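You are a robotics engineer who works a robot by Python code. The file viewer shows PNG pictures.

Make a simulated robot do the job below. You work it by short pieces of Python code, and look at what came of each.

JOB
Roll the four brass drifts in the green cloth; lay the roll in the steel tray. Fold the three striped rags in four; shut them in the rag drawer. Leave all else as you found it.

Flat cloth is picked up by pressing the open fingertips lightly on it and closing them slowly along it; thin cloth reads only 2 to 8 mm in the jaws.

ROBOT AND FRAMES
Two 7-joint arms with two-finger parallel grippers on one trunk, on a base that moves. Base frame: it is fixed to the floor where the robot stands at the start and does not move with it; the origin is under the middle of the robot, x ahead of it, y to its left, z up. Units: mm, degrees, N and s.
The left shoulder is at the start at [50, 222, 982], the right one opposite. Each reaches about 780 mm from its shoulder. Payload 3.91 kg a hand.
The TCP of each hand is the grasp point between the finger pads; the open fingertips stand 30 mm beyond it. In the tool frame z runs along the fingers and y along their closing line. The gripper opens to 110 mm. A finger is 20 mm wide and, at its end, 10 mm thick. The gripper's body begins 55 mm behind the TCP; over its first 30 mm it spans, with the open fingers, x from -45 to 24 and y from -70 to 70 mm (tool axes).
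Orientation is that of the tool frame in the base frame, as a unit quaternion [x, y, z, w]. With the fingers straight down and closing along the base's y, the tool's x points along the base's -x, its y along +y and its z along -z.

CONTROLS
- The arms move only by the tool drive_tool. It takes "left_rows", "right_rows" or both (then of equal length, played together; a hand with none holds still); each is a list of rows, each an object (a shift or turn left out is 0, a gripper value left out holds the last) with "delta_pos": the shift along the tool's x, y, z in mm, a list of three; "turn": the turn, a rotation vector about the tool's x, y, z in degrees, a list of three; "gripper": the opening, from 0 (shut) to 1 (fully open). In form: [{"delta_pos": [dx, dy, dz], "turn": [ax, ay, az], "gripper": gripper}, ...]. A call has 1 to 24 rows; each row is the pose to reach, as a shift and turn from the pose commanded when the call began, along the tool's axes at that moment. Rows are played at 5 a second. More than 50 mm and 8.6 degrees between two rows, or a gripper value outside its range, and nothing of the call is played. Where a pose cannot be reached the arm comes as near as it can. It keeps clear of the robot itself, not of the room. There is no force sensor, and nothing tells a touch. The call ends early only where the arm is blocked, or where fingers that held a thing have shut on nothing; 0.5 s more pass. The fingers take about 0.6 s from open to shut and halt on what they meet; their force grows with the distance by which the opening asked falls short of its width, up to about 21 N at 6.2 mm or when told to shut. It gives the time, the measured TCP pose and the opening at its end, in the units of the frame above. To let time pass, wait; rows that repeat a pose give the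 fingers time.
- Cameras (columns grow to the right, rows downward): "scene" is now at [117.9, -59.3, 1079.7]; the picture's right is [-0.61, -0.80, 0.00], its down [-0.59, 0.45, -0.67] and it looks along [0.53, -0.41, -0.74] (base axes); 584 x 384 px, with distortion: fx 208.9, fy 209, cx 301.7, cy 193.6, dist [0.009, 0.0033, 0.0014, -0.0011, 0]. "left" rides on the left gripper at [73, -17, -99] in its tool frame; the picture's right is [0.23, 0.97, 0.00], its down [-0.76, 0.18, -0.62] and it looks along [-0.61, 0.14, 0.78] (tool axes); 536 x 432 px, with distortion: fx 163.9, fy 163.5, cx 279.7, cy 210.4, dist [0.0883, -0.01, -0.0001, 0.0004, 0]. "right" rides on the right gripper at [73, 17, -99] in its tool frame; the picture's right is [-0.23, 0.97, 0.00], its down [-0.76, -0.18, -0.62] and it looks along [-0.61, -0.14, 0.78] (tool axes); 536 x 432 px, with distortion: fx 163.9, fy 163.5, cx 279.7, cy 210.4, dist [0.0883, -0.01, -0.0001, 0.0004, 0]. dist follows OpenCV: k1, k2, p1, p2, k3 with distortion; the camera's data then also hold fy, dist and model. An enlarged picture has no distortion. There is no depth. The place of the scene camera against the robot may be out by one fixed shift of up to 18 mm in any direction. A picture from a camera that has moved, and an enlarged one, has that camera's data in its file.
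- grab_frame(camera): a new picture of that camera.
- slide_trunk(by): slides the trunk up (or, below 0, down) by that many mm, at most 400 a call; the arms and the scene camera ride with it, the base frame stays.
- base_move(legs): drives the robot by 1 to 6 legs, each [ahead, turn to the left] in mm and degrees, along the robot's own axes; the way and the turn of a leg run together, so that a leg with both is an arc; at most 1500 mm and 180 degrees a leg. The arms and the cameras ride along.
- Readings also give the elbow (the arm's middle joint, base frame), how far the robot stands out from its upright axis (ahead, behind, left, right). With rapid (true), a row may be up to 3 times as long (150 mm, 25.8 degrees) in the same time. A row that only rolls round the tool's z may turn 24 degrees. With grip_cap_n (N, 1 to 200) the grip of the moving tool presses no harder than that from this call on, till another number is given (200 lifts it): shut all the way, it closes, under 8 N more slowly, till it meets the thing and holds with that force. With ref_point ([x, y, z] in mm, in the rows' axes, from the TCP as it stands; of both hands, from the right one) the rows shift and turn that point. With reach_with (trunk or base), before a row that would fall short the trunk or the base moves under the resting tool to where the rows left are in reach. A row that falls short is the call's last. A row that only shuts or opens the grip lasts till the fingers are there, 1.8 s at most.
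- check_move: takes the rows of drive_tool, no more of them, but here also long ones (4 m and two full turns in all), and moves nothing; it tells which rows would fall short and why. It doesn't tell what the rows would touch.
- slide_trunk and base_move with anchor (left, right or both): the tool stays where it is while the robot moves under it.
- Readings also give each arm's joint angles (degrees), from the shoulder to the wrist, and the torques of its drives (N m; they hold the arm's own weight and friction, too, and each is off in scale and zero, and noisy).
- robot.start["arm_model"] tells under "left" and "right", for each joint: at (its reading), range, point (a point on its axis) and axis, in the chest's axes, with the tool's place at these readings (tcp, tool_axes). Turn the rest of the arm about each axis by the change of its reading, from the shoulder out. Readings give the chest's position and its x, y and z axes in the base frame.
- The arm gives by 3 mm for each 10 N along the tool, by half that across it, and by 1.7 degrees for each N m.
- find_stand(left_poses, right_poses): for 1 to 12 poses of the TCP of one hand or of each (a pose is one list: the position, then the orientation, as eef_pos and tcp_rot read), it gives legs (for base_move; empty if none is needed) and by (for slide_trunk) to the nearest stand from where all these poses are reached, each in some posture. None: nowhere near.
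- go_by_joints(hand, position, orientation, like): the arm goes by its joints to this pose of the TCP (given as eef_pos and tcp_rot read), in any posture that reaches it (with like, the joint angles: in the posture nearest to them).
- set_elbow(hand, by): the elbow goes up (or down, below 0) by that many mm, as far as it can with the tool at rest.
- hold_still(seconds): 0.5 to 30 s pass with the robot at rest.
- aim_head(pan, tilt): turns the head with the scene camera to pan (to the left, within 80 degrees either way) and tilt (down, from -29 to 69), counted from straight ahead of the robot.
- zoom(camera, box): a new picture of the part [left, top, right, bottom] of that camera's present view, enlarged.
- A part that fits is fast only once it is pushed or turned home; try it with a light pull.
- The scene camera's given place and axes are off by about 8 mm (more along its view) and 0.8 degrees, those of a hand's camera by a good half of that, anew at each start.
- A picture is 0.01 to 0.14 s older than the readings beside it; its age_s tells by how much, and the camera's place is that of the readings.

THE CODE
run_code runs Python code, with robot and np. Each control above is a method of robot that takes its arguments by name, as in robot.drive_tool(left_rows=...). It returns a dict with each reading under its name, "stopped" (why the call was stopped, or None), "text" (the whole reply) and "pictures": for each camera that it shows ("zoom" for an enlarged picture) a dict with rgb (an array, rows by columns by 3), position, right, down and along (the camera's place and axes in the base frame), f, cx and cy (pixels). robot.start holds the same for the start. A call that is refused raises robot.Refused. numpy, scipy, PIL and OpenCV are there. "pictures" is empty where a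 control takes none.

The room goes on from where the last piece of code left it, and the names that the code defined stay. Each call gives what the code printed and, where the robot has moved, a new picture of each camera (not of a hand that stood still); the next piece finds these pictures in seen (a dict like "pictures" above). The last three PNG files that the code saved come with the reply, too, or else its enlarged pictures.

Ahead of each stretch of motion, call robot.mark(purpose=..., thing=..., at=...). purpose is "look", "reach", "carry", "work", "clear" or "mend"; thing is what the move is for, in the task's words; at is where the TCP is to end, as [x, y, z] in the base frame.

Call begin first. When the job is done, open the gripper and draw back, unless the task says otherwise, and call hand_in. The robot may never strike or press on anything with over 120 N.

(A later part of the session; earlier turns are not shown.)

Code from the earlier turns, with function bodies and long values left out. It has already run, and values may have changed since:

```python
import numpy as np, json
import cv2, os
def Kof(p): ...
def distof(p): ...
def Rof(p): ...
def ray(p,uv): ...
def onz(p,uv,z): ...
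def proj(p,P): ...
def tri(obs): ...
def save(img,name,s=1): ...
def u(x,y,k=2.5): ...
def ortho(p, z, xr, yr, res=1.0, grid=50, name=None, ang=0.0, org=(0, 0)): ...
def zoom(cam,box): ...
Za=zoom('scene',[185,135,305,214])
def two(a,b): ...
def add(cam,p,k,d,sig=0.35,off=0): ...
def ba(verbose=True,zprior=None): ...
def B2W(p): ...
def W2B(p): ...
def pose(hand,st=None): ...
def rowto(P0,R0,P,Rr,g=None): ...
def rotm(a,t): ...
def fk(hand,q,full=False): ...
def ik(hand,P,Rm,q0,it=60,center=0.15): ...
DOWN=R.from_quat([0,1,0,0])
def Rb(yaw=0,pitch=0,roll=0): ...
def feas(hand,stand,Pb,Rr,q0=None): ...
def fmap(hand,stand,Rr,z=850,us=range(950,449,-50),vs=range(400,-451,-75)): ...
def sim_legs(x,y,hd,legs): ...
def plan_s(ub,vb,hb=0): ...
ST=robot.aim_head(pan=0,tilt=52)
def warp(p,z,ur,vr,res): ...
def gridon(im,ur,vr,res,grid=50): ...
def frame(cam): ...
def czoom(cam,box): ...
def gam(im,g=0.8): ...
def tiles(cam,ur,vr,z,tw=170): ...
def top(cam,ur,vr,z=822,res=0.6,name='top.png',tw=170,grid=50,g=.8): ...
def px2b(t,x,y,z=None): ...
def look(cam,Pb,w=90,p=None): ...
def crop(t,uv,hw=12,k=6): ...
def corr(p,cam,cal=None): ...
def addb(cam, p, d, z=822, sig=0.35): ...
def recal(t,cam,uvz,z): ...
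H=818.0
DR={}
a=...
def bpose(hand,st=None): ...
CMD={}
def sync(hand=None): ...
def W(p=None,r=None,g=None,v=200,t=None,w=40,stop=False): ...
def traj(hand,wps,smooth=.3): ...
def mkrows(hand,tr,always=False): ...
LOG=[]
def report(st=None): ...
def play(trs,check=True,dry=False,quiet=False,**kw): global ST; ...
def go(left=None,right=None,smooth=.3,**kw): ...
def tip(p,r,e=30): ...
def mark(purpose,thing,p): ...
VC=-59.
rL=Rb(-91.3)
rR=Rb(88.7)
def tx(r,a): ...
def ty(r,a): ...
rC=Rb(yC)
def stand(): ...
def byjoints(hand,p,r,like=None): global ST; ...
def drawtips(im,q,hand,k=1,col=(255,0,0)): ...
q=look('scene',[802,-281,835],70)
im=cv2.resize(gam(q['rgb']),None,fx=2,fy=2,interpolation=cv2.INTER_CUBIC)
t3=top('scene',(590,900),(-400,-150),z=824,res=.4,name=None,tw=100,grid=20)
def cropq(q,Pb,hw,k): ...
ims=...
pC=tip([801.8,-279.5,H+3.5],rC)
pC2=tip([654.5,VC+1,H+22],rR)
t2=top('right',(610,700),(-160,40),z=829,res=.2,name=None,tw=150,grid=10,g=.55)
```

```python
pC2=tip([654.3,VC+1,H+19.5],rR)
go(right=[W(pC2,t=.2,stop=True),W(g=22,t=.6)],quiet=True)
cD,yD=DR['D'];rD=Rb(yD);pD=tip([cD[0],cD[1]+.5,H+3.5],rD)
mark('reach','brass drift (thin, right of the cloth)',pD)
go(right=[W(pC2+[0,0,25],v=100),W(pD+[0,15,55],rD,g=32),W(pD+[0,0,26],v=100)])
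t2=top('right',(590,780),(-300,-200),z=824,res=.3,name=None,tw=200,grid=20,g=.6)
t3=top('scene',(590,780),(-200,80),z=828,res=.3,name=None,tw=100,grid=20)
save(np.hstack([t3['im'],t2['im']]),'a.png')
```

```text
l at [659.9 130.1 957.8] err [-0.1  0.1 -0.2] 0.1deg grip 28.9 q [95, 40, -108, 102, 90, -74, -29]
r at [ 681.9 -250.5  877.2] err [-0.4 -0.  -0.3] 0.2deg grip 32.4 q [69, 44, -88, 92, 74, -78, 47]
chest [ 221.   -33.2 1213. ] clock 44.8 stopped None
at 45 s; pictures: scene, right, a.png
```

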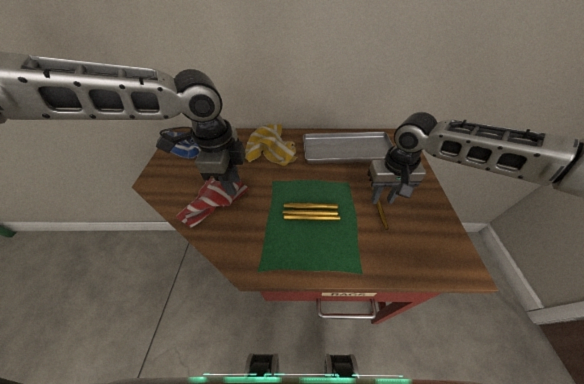

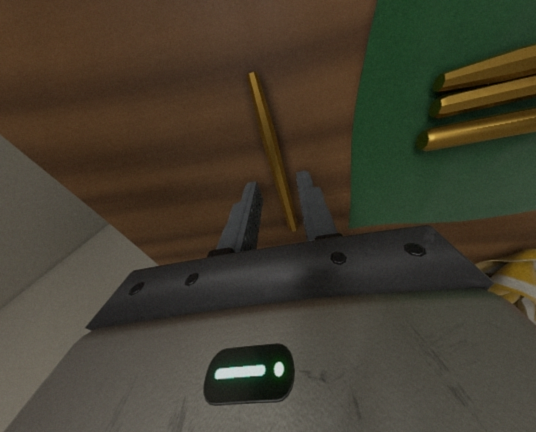

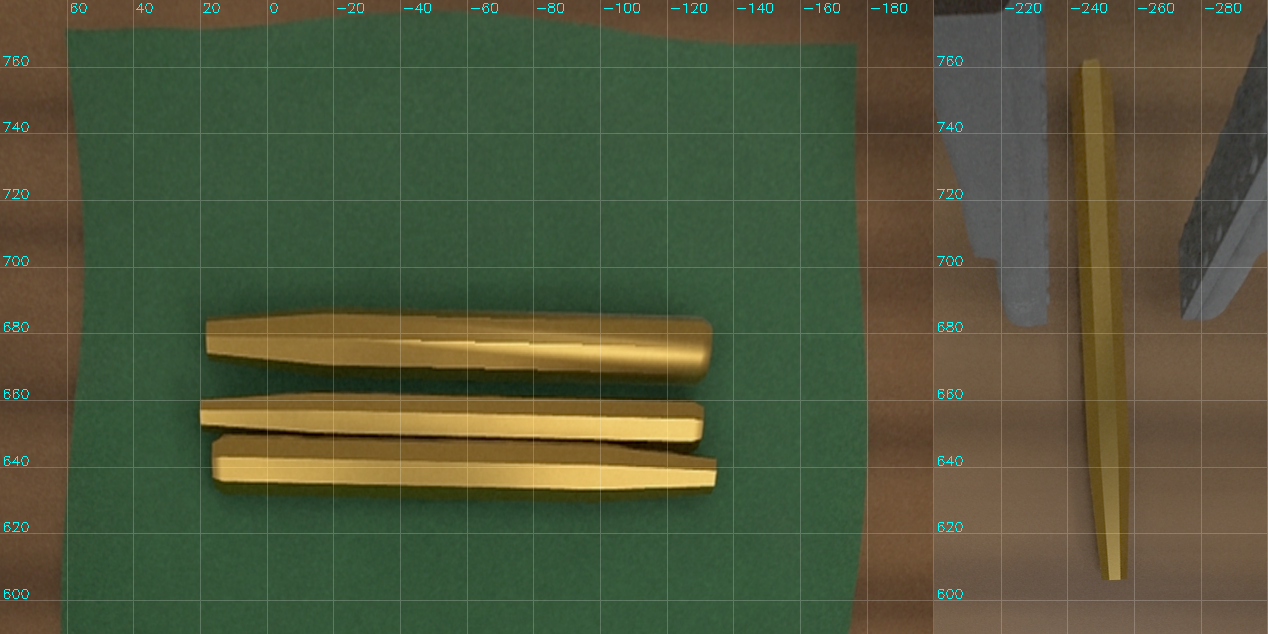

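```python
pD=tip([682.3,-250.2,H+3.5],rD)
go(right=[W(pD,v=70,stop=True),W(g=0,t=.2)])
pD2=tip([648,VC+1,H+19.5],rR)
mark('carry','brass drift onto the green cloth',pD2)
go(right=[W(pD+[0,5,45],Rb(yD+6),v=140),W(pD2+[0,-5,35],rR),W(pD2+[0,0,10],v=100),W(pD2,v=40)])
t2=top('right',(610,700),(-160,40),z=832,res=.2,name=None,tw=150,grid=10,g=.55)
save(t2['im'],'a.png')
```

```text
l at [659.9 130.1 957.9] err [-0.1  0.1 -0.1] 0.1deg grip 28.9 q [95, 40, -108, 102, 90, -74, -29]
r at [ 681.7 -250.3  851.4] err [-0.6 -0.1 -0.1] 0.2deg grip 12.5 q [66, 43, -88, 89, 72, -76, 46]
chest [ 221.   -33.2 1213. ] clock 46.3 stopped None
clock: 47.5
left_eef_pos: [669.9, -59.3, 957.9]
left_tcp_rot: [0.806, 0.591, 0.0, 0.001]
left_gripper_width: 28.9
left_joint angles: [94.6, 40.0, -108.4, 102.5, 90.1, -74.1, -29.4]
left_joint torques: [11.87, -0.11, 5.67, -0.11, -0.02, 0.0, 0.01]
left_elbow: [593.0, 208.0, 1226.0]
right_eef_pos: [588.6, -399.9, 897.2]
right_tcp_rot: [-0.029, 1.0, -0.001, 0.001]
right_gripper_width: 0.0
right_joint angles: [70.6, 41.4, -87.0, 94.6, 74.5, -81.4, 34.4]
right_joint torques: [11.66, 0.2, 5.87, 1.77, 0.11, -0.05, -0.06]
right_elbow: [352.0, -558.0, 1136.0]
right joints allow a turn about the tool's z of: [140.0, -200.0]
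trunk travel left (down, up): [-455.0, 27.0]
robot x, y, heading: [200.7, -97.4, -16.1]
stands out: [500.0, 290.0, 470.0, 470.0]
chest position: [202.9, -93.7, 1213.0]
chest axes: [[0.9598, -0.2807, 0.0001], [0.2807, 0.9598, 0.0002], [-0.0001, -0.0001, 1.0]]
head pan, tilt: [0.1, 52.0]
stopped in row 4 (right hand): the held thing left the tool; the commanded pose is now the measured one
l at [659.8 130.  957.9] err [-0.2 -0.  -0.1] 0.1deg grip 28.9 q [95, 40, -108, 102, 90, -74, -29]
r at [ 676.8 -219.8  897.2] err [  28.8 -161.8   29.7] 69.2deg grip 0.0 q [71, 41, -87, 95, 74, -81, 34]
chest [ 221.   -33.4 1213. ] clock 47.5 stopped stopped in row 4 (right hand): the held thing left the tool; the commanded pose is now the measured one
Traceback (most recent call last):
  File "code29", line 6, in <module>
    go(right=[W(pD+[0,5,45],Rb(yD+6),v=140),W(pD2+[0,-5,35],rR),W(pD2+[0,0,10],v=100),W(pD2,v=40)])
    ~~^^^^^^^^^^^^^^^^^^^^^^^^^^^^^^^^^^^^^^^^^^^^^^^^^^^^^^^^^^^^^^^^^^^^^^^^^^^^^^^^^^^^^^^^^^^^^
  File "code18", line 80, in go
    return play(trs,**kw)
  File "code18", line 73, in play
    print(ST['text']);report();raise RuntimeError('stopped')
                               ^^^^^^^^^^^^^^^^^^^^^^^^^^^^^
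RuntimeError: stopped
at 48 s; pictures: scene, right
```

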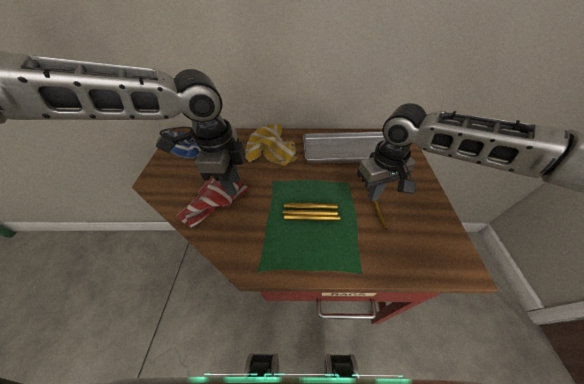

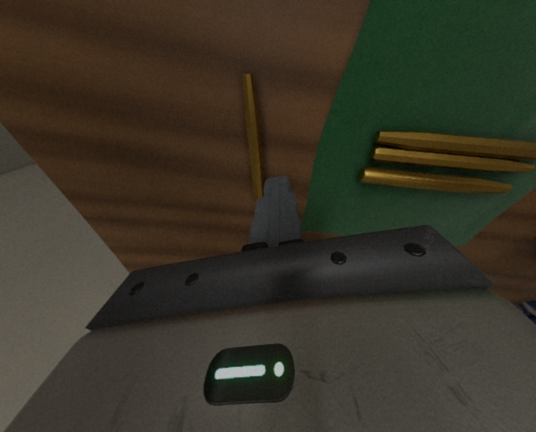

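```python
sync('right');CMD['right'][2]=0
t2=top('right',(590,780),(-300,-200),z=824,res=.3,name=None,tw=200,grid=20,g=.6)
t3=top('scene',(590,780),(-300,-200),z=824,res=.3,name=None,tw=100,grid=20)
save(np.hstack([t3['im'],t2['im']]),'a.png')
q=look('right',[655,-120,828],110);save(gam(q['rgb'],.55),'b.png',2)
```

```text
at 48 s; pictures: a.png, b.png
```

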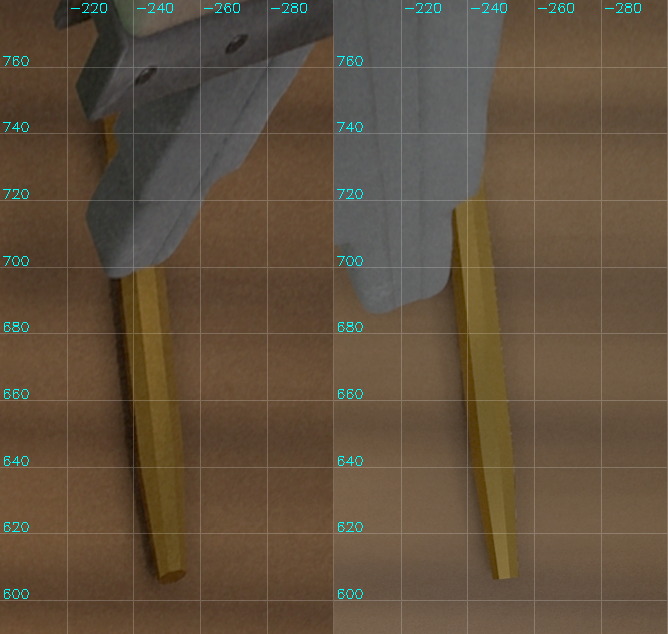

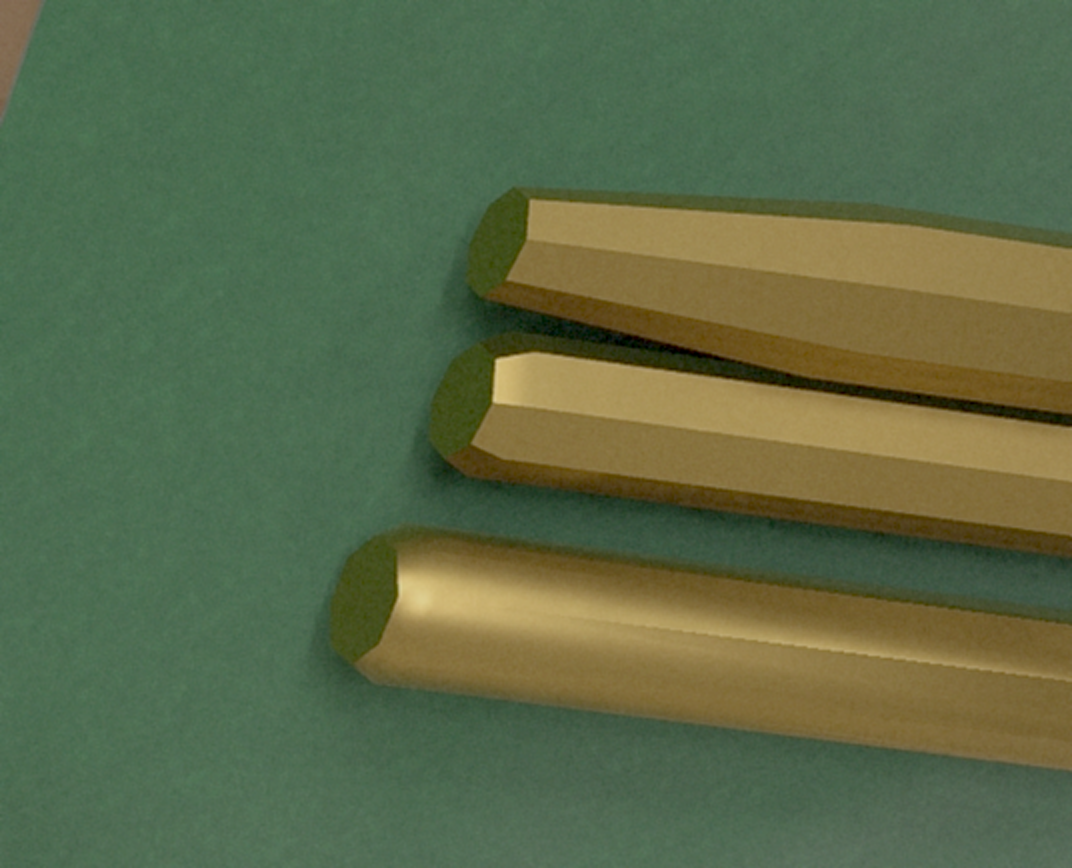

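```python
rD=Rb(5.3);pD=tip([683,-244,H+1],rD)
mark('mend','brass drift that slipped',pD)
go(right=[W(pD+[0,0,30],rD,g=34,v=100),W(pD,v=60,stop=True),W(g=0,t=.2)])
pD2=tip([648,VC+1,H+19.5],rR)
mark('carry','brass drift onto the green cloth',pD2)
go(right=[W(pD+[0,0,40],v=80),W(pD2+[0,-5,35],rR),W(pD2+[0,0,10],v=100),W(pD2,v=40)])
t2=top('right',(610,700),(-160,40),z=832,res=.2,name=None,tw=150,grid=10,g=.55)
save(t2['im'],'a.png')
```

```text
l at [659.7 130.  957.9] err [-0.3  0.  -0.1] 0.1deg grip 28.9 q [95, 40, -108, 102, 90, -74, -29]
r at [ 683.2 -244.3  849.9] err [ 0.2 -0.3  0.9] 0.2deg grip 12.1 q [65, 42, -87, 88, 72, -76, 43]
chest [ 220.8  -33.2 1213.1] clock 49.6 stopped None
l at [659.9 130.  957.8] err [-0.1 -0.  -0.2] 0.1deg grip 28.9 q [95, 40, -108, 102, 90, -74, -29]
r at [648.  -58.3 867.5] err [ 0.  -0.3 -0. ] 0.4deg grip 12.1 q [71, 16, -95, 86, 72, -79, -16]
chest [ 221.1  -33.2 1213.2] clock 53.5 stopped None
at 53 s; pictures: scene, right, a.png
```

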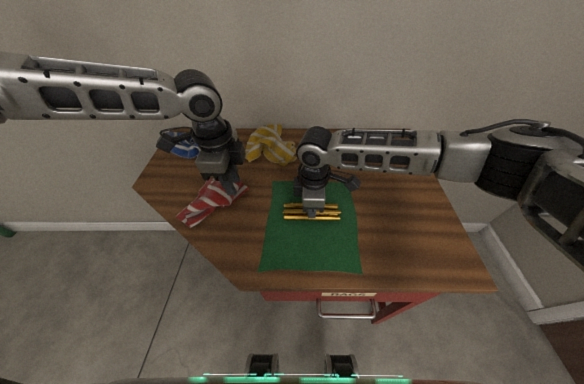

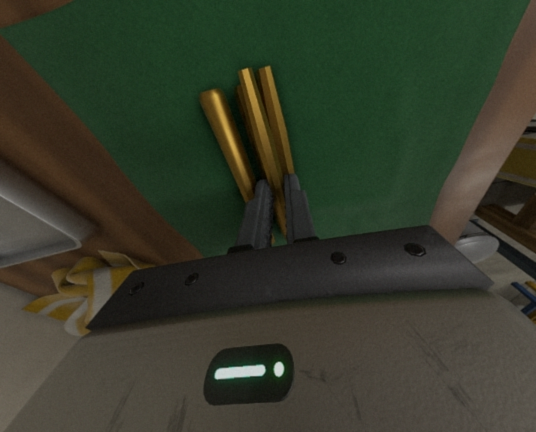

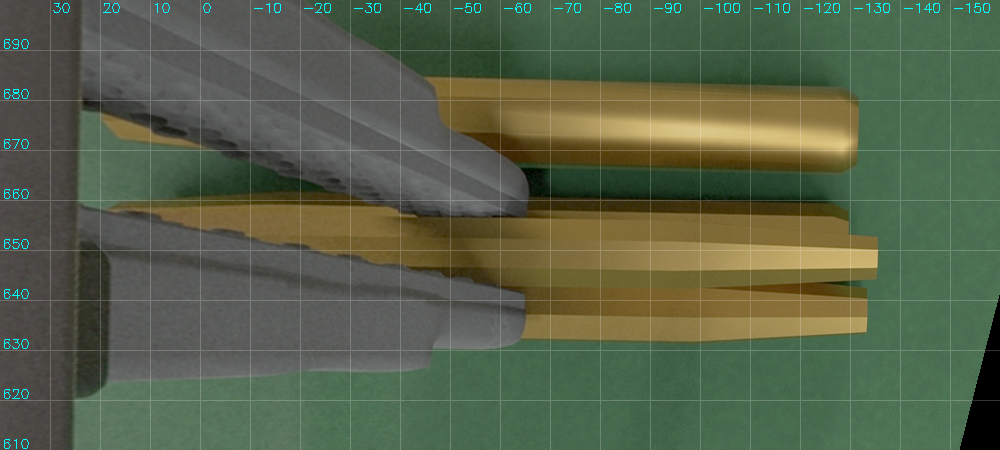

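```python
for L_ in LOG[-6:]: print(L_['clock'],W2B(L_['right_eef_pos']),L_['right_joint torques'])
pD2=tip([647.7,VC+1,H+18],rR)
go(right=[W(pD2,t=.2,stop=True),W(g=20,t=.6)],quiet=True)
print(ST['right_joint torques'],bpose('right')[0])
mark('clear','brass drifts on the cloth',tip([720,-130,H+55],rR))
go(right=[W(pD2+[0,0,25],v=80),W(tip([735,-130,H+55],rR),g=30)])
t3=top('scene',(470,820),(-230,110),z=820,res=.4,name=None,tw=110,grid=20)
save(t3['im'],'a.png')
q=look('right',[655,-110,828],130);save(gam(q['rgb'],.55),'b.png',1.5)
```

```text
41.1 [655.1 -57.6 868. ] [12.37, -0.91, 5.56, 1.88, 0.06, -0.05, -0.1]
44.8 [ 681.9 -250.5  877.2] [11.2, 1.41, 5.77, 1.76, 0.03, -0.01, -0.14]
46.3 [ 681.7 -250.3  851.4] [11.42, 1.21, 5.48, 2.05, 0.08, -0.03, -0.07]
47.5 [ 676.8 -219.8  897.2] [11.66, 0.2, 5.87, 1.77, 0.11, -0.05, -0.06]
49.6 [ 683.2 -244.3  849.9] [10.5, 1.29, 5.02, 2.1, 0.07, 0.09, -0.09]
53.5 [648.  -58.3 867.5] [12.94, -1.66, 5.77, 1.92, 0.12, -0.06, -0.14]
[12.37, -1.35, 5.5, 2.23, 0.03, -0.06, -0.07] [648.1 -57.4 866.5]
l at [659.8 130.  957.9] err [-0.2  0.  -0.1] 0.1deg grip 28.9 q [95, 40, -108, 102, 90, -74, -29]
r at [ 735.1 -129.9  903.3] err [0.1 0.1 0.3] 0.3deg grip 28.9 q [75, 21, -90, 72, 78, -81, -37]
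chest [ 221.   -33.3 1213.2] clock 56.0 stopped None
at 56 s; pictures: scene, right, a.png, b.png
```

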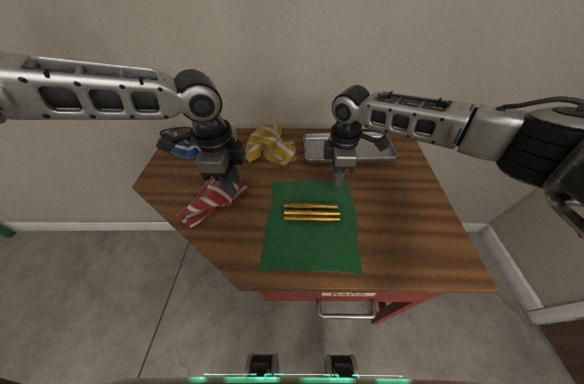

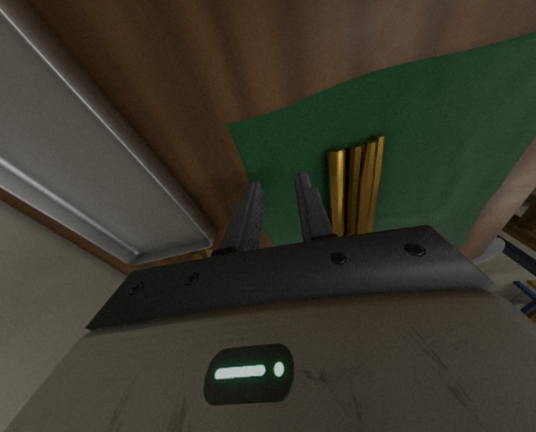

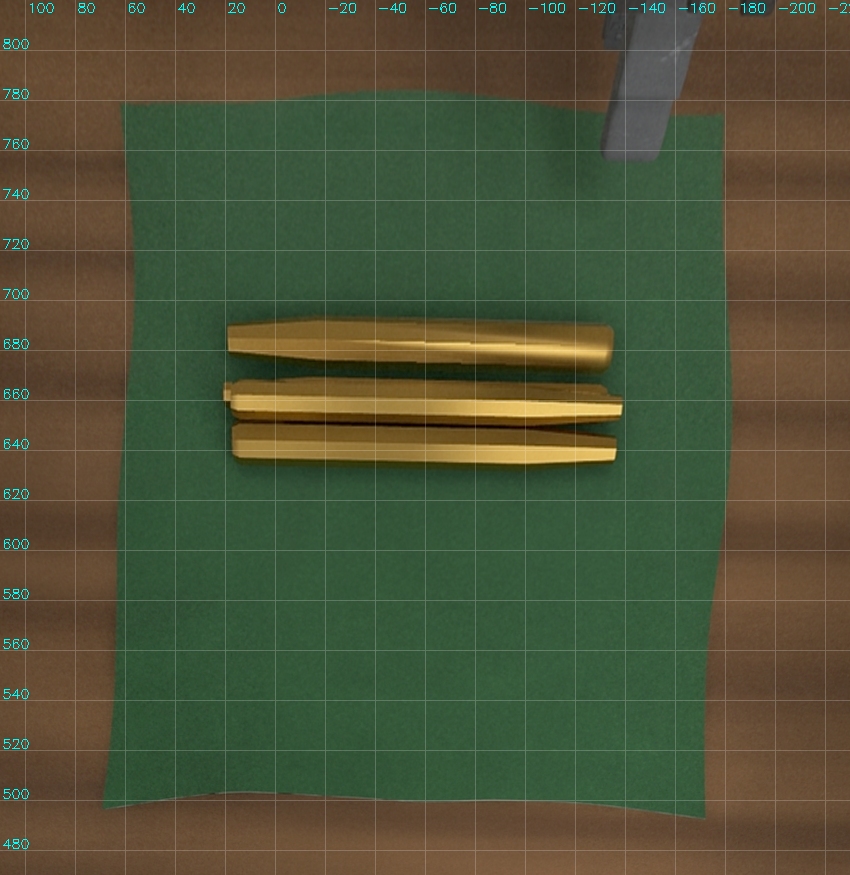

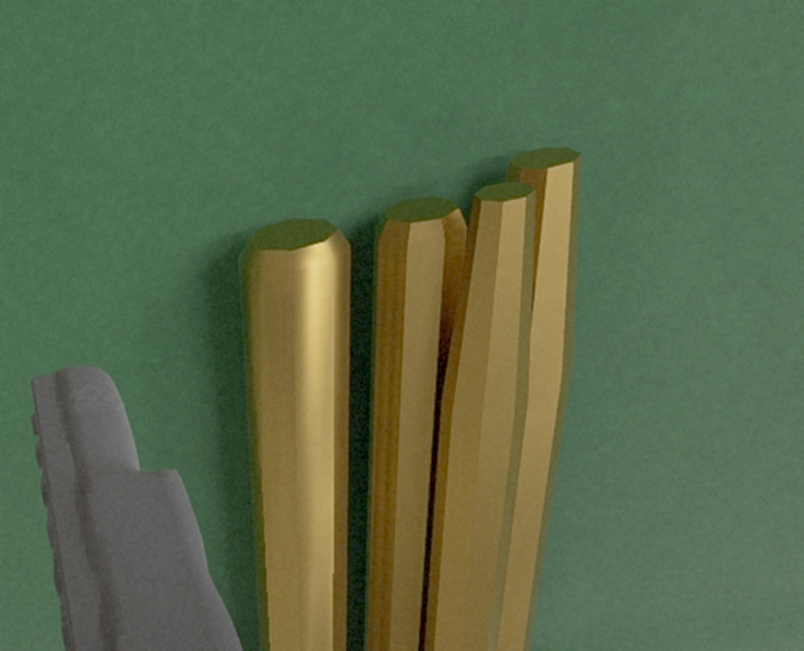

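```python
H=819.0
def pinch(spec,steps=None,shift=None,hold=2,cap=200,quiet=False):
    """spec: hands; closes slowly; shift[hand]: TCP shift over the closing"""
    trs={}
    n=steps or int(max(CMD[h_][2] for h_ in spec)//5.5)
    for h_ in spec:
        P,Rr,g=CMD[h_];d=np.zeros(3) if not shift or h_ not in shift else np.array(shift[h_],float)
        trs[h_]=[(P+d*k/n,Rr,g*(1-k/n)) for k in range(1,n+1)];trs[h_]+=[trs[h_][-1]]*hold
    return play(trs,grip_cap_n=cap,quiet=quiet)
eL=np.array([780-24,19,H]);eR=np.array([775.5-24,-137,H])
mark('reach','far edge of the green cloth',tip(eR,rR))
go(left=[W(tip(eL+[-15,25,55],rL),g=36),W(tip(eL+[0,0,12],rL),v=120),W(tip(eL+[0,0,-.5],rL),v=30)],
   right=[W(tip(eR+[0,0,12],rR),g=36,v=80),W(tip(eR+[0,0,-.5],rR),v=30)])
print(ST['left_joint torques'],ST['right_joint torques'])
pinch(['left','right'],shift={'left':[-16,0,0],'right':[-16,0,0]})
print(ST['left_joint torques'],ST['right_joint torques'])
a=look('left',[740,19,828],110);b=look('right',[740,-137,828],110)
save(gam(two(a,b),.55),'a.png',1.3)
save(gam(look('scene',[720,-59,828],130)['rgb']),'b.png',2)
```

```text
l at [755.8  18.3 851.2] err [-0.2 -0.7  2.7] 0.1deg grip 35.9 q [78, 6, -108, 53, 92, -68, -44]
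r at [ 751.7 -136.5  851.5] err [0.2 0.5 3. ] 0.3deg grip 35.9 q [71, 17, -92, 61, 78, -75, -43]
chest [ 219.9  -33.1 1213.5] clock 58.1 stopped None
[12.54, -0.94, 3.22, -0.14, -0.1, 0.27, 0.0] [11.35, -0.64, 3.71, 0.9, -0.09, -0.01, -0.13]
l at [741.6  17.8 851.2] err [ 1.6 -1.2  2.7] 0.4deg grip 7.4 q [79, 9, -108, 59, 90, -67, -39]
r at [ 736.6 -136.2  851.4] err [1.1 0.8 2.9] 0.2deg grip 7.8 q [71, 19, -92, 67, 76, -75, -39]
chest [ 220.4  -33.1 1213.4] clock 59.7 stopped None
[11.44, 0.07, 3.21, 0.24, 0.15, -0.28, -0.05] [10.71, 0.0, 3.55, 1.5, 0.22, -0.31, -0.1]
at 60 s; pictures: scene, right, left, a.png, b.png
```

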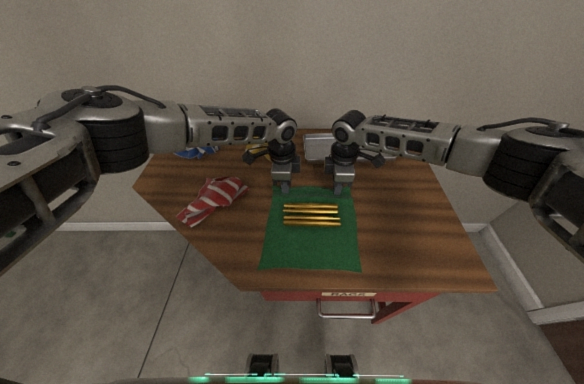

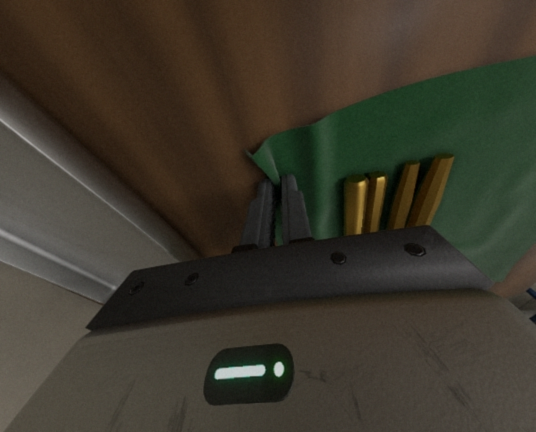

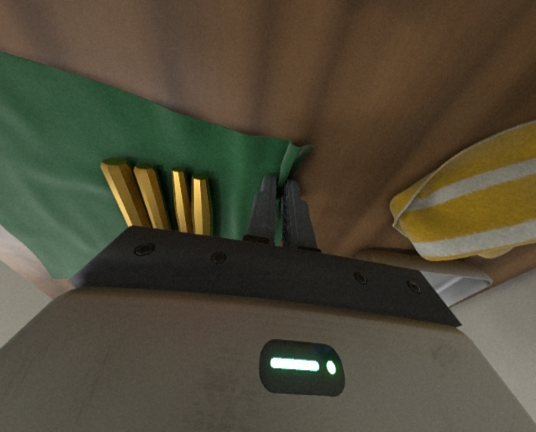

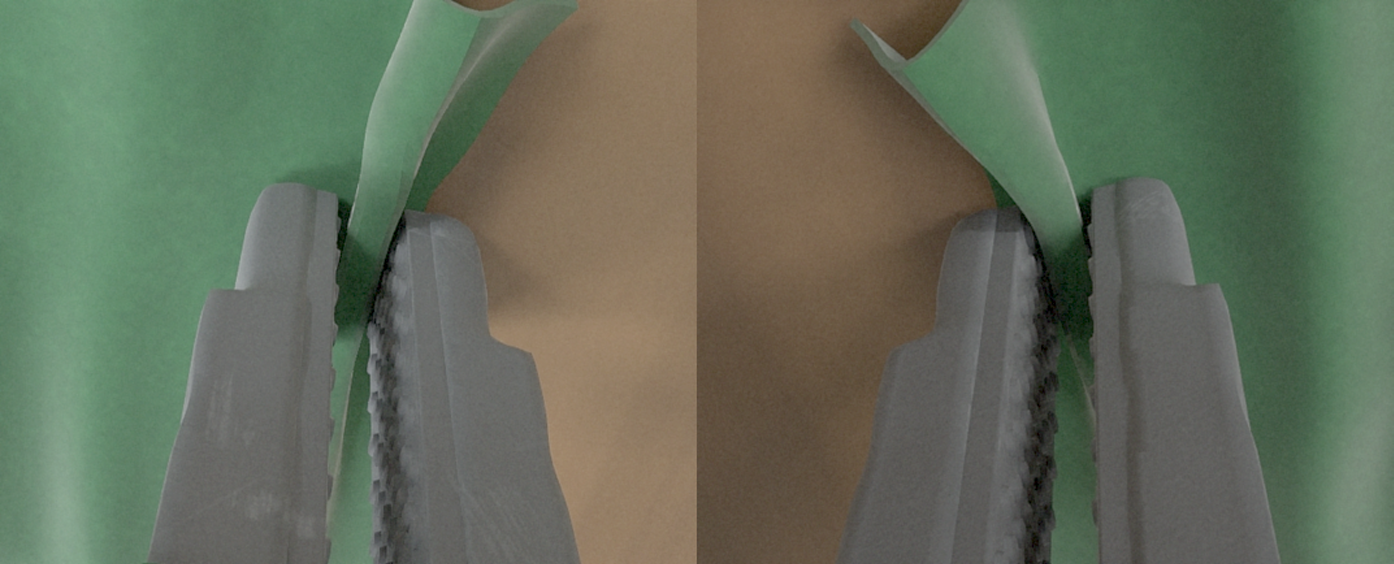

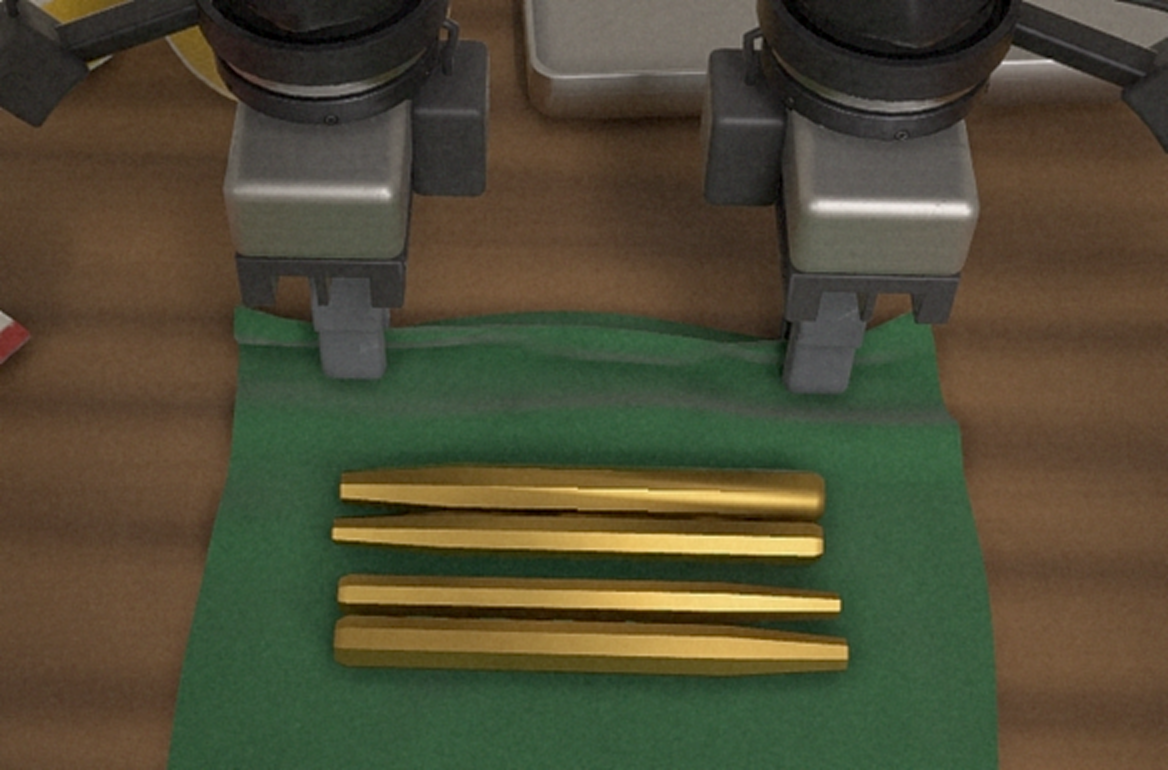

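```python
t3=top('scene',(590,790),(-230,110),z=829,res=.3,name='a.png',tw=110,grid=20)
```

```text
at 60 s; pictures: a.png
```

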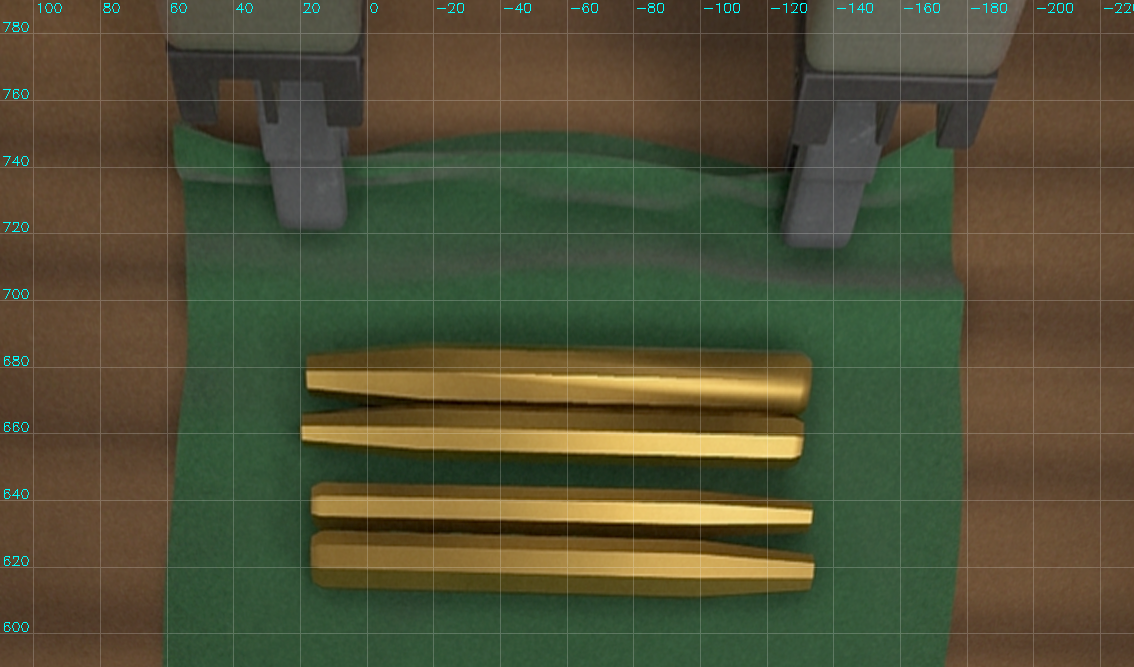

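```python
arc=[(722,850,3),(688,871,11),(658,861,20),(642,850,28),(622,847,35)]
def fl(hand,r0,v,du):
    return [W(tip([uu+du,v,zz],Rb(0,pt)*DOWN.inv()*r0),Rb(0,pt)*DOWN.inv()*r0,v=60) for uu,zz,pt in arc]
mark('work','fold the green cloth over the drifts',tip([622,-137,847],Rb(88.7,35)))
go(left=fl('left',rL,18,1.7),right=fl('right',rR,-137,-1.8))
a=look('left',[640,19,835],200);b=look('right',[640,-137,835],200)
save(gam(two(a,b),.55),'a.png',1.3)
save(gam(look('scene',[640,-59,828],150)['rgb']),'b.png',2)
```

```text
l at [606.   18.  871.4] err [-0.4 -0.  -0.2] 0.3deg grip 7.4 q [83, 18, -124, 117, 31, -77, 29]
r at [ 602.9 -136.9  871.7] err [-0.1  0.1  0.1] 0.2deg grip 7.8 q [65, 36, -106, 123, 20, -82, 12]
chest [ 221.   -33.2 1213.2] clock 63.5 stopped None
at 63 s; pictures: scene, right, left, a.png, b.png
```

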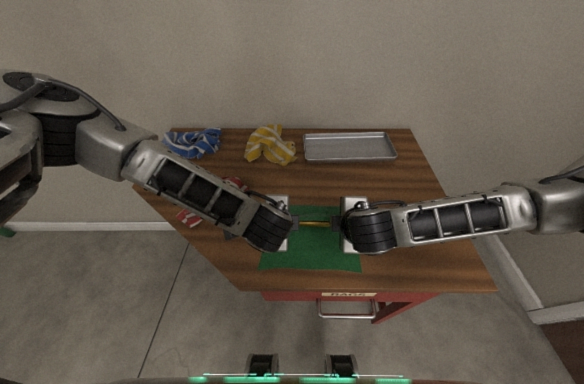

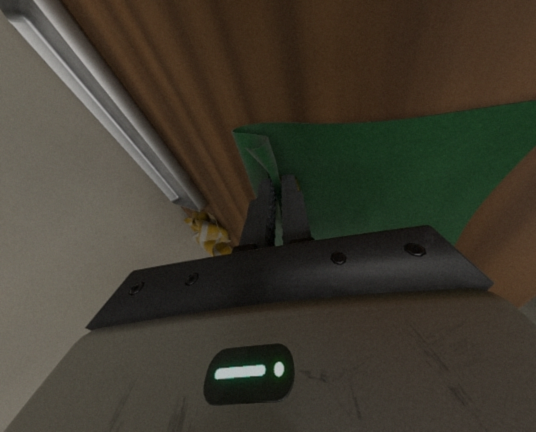

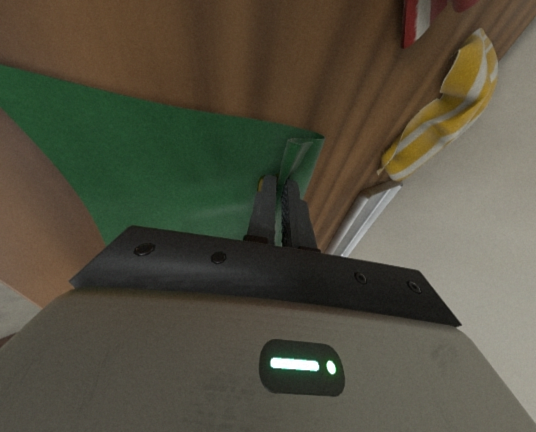

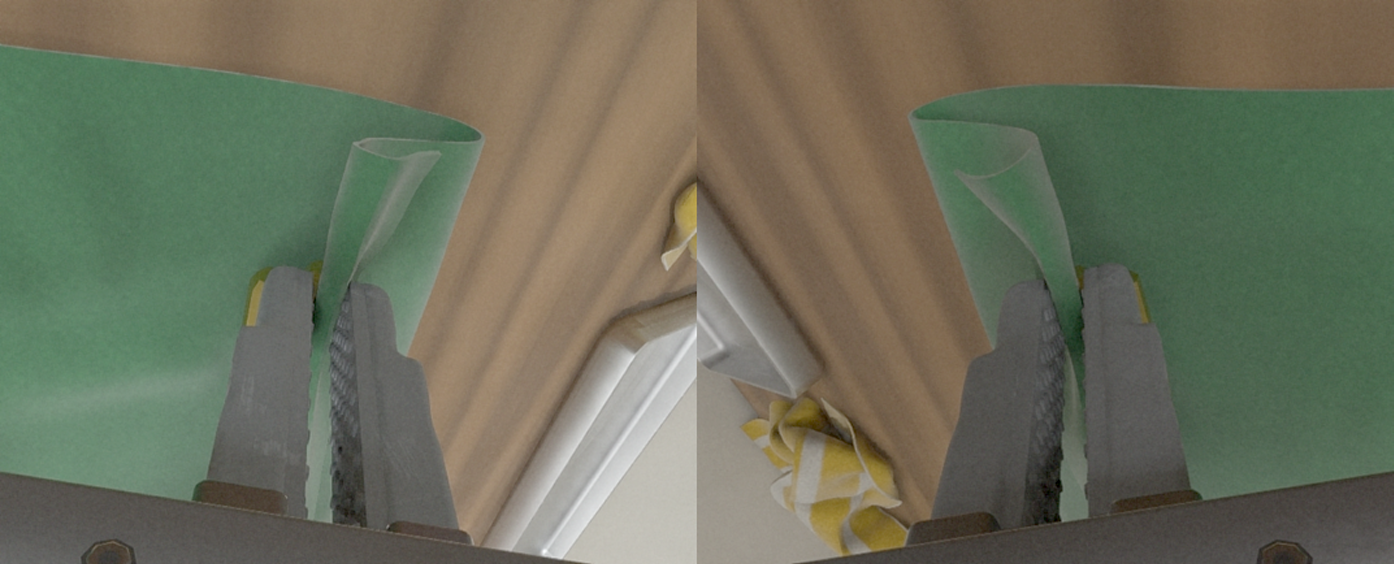

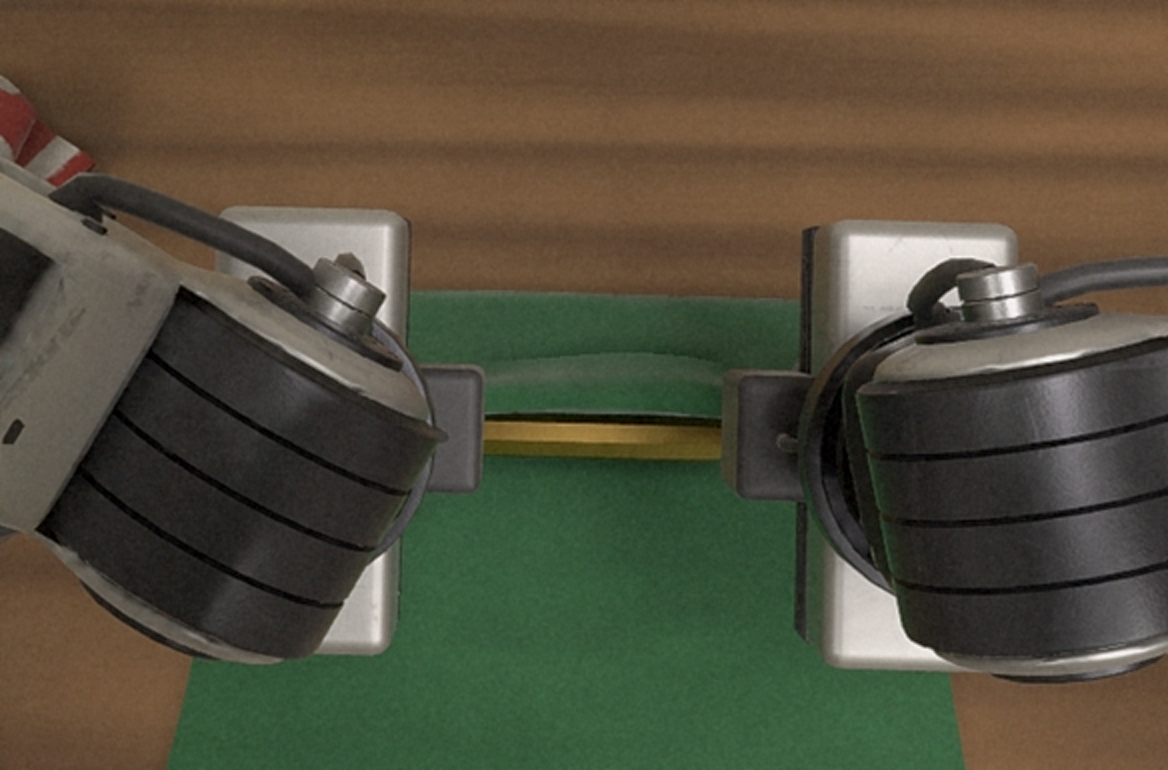

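```python
PL,RL_,_=CMD['left'];PR,RR_,_=CMD['right']
mark('clear','green cloth folded over the drifts',tip([610,-110,900],rR))
go(left=[W(PL+[-3,0,2],g=44,t=.6)],right=[W(PR+[-3,0,2],g=44,t=.6)],quiet=True)
a0=look('left',[640,19,835],200);b0=look('right',[640,-137,835],200)
go(left=[W(PL+[-22,0,35],v=80),W(tip([590,110,905],Rb(-91.3,10)),Rb(-91.3,10),v=150)],
   right=[W(PR+[-22,0,35],v=80),W(tip([625,-120,895],rR),rR,g=90,v=150)])
save(gam(two(a0,b0),.55),'a.png',1.3)
t3=top('scene',(470,720),(-230,110),z=829,res=.3,name='b.png',tw=110,grid=20)
```

```text
l at [584.3 110.  934.3] err [-0.5 -0.  -0.2] 0.3deg grip 43.7 q [99, 41, -120, 126, 70, -66, -2]
r at [ 624.8 -119.7  925.8] err [-0.2  0.3  0.8] 0.1deg grip 90.1 q [76, 31, -91, 104, 76, -85, -14]
chest [ 220.9  -33.2 1212.5] clock 66.8 stopped None
at 67 s; pictures: scene, right, left, a.png, b.png
```

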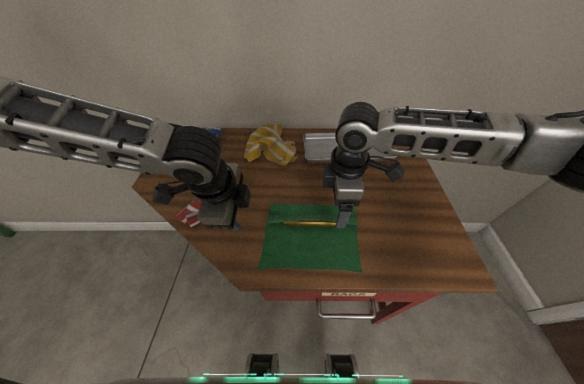

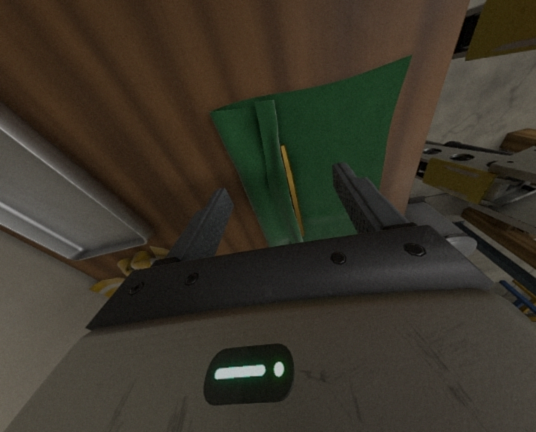

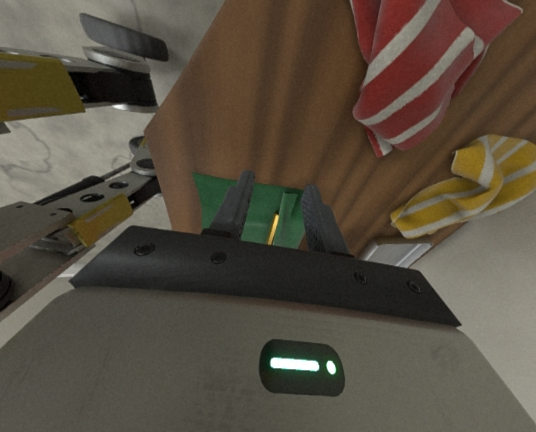

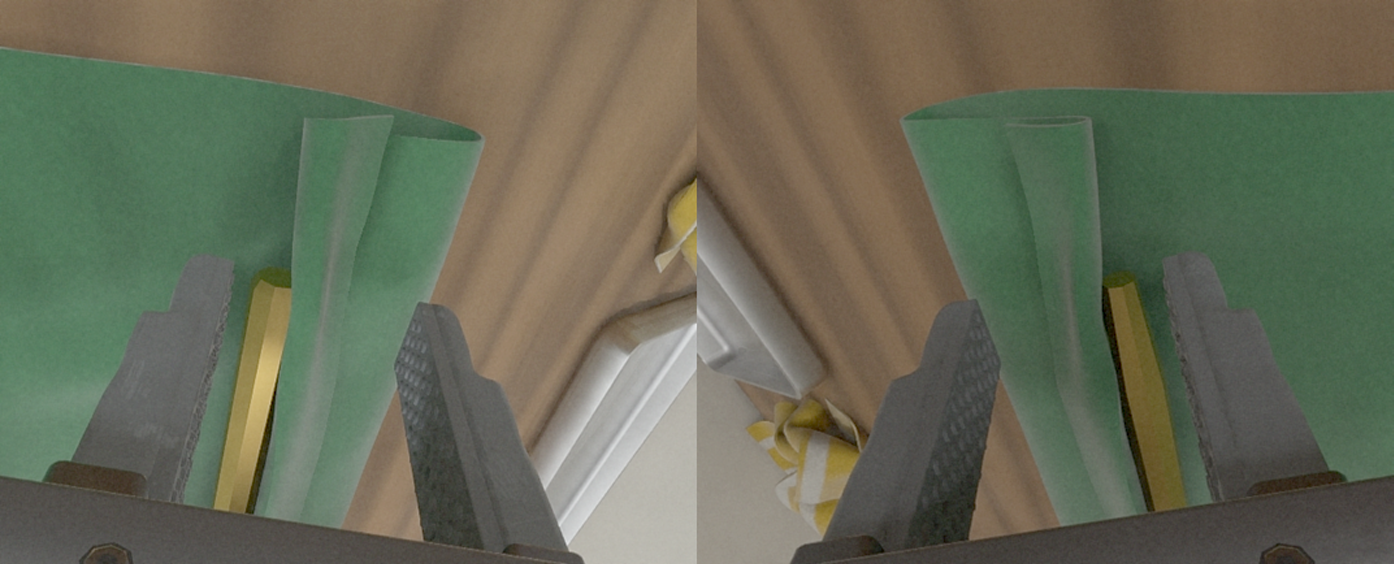

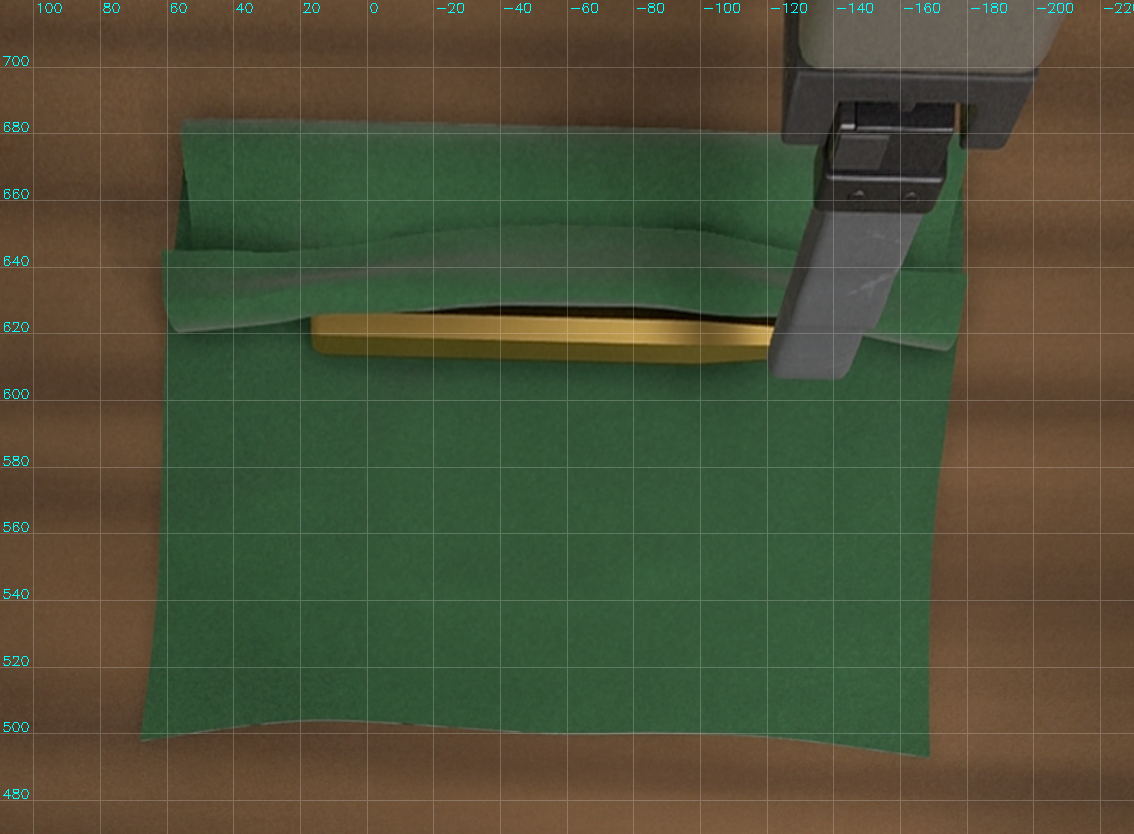

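```python
a=look('right',[640,-100,835],200);b=look('left',[640,20,835],90)
save(gam(a['rgb'],.55),'a.png',2);save(gam(b['rgb'],.6),'b.png',2)
ims=[top(c,(590,700),(-200,80),z=845,res=.25,name=None,tw=110 if c=='scene' else 150,grid=20,g=.6)['im'] for c in ('scene','right','left')]
save(np.vstack(ims),'c.png')
for c in ('scene','right','left'): print(c,W2B(frame(c)['position']))
```

```text
scene [ 337.7  -33.2 1306.6]
right [ 605.4 -188.8 1021.4]
left [ 553.   181.7 1026.7]
at 67 s; pictures: a.png, b.png, c.png
```

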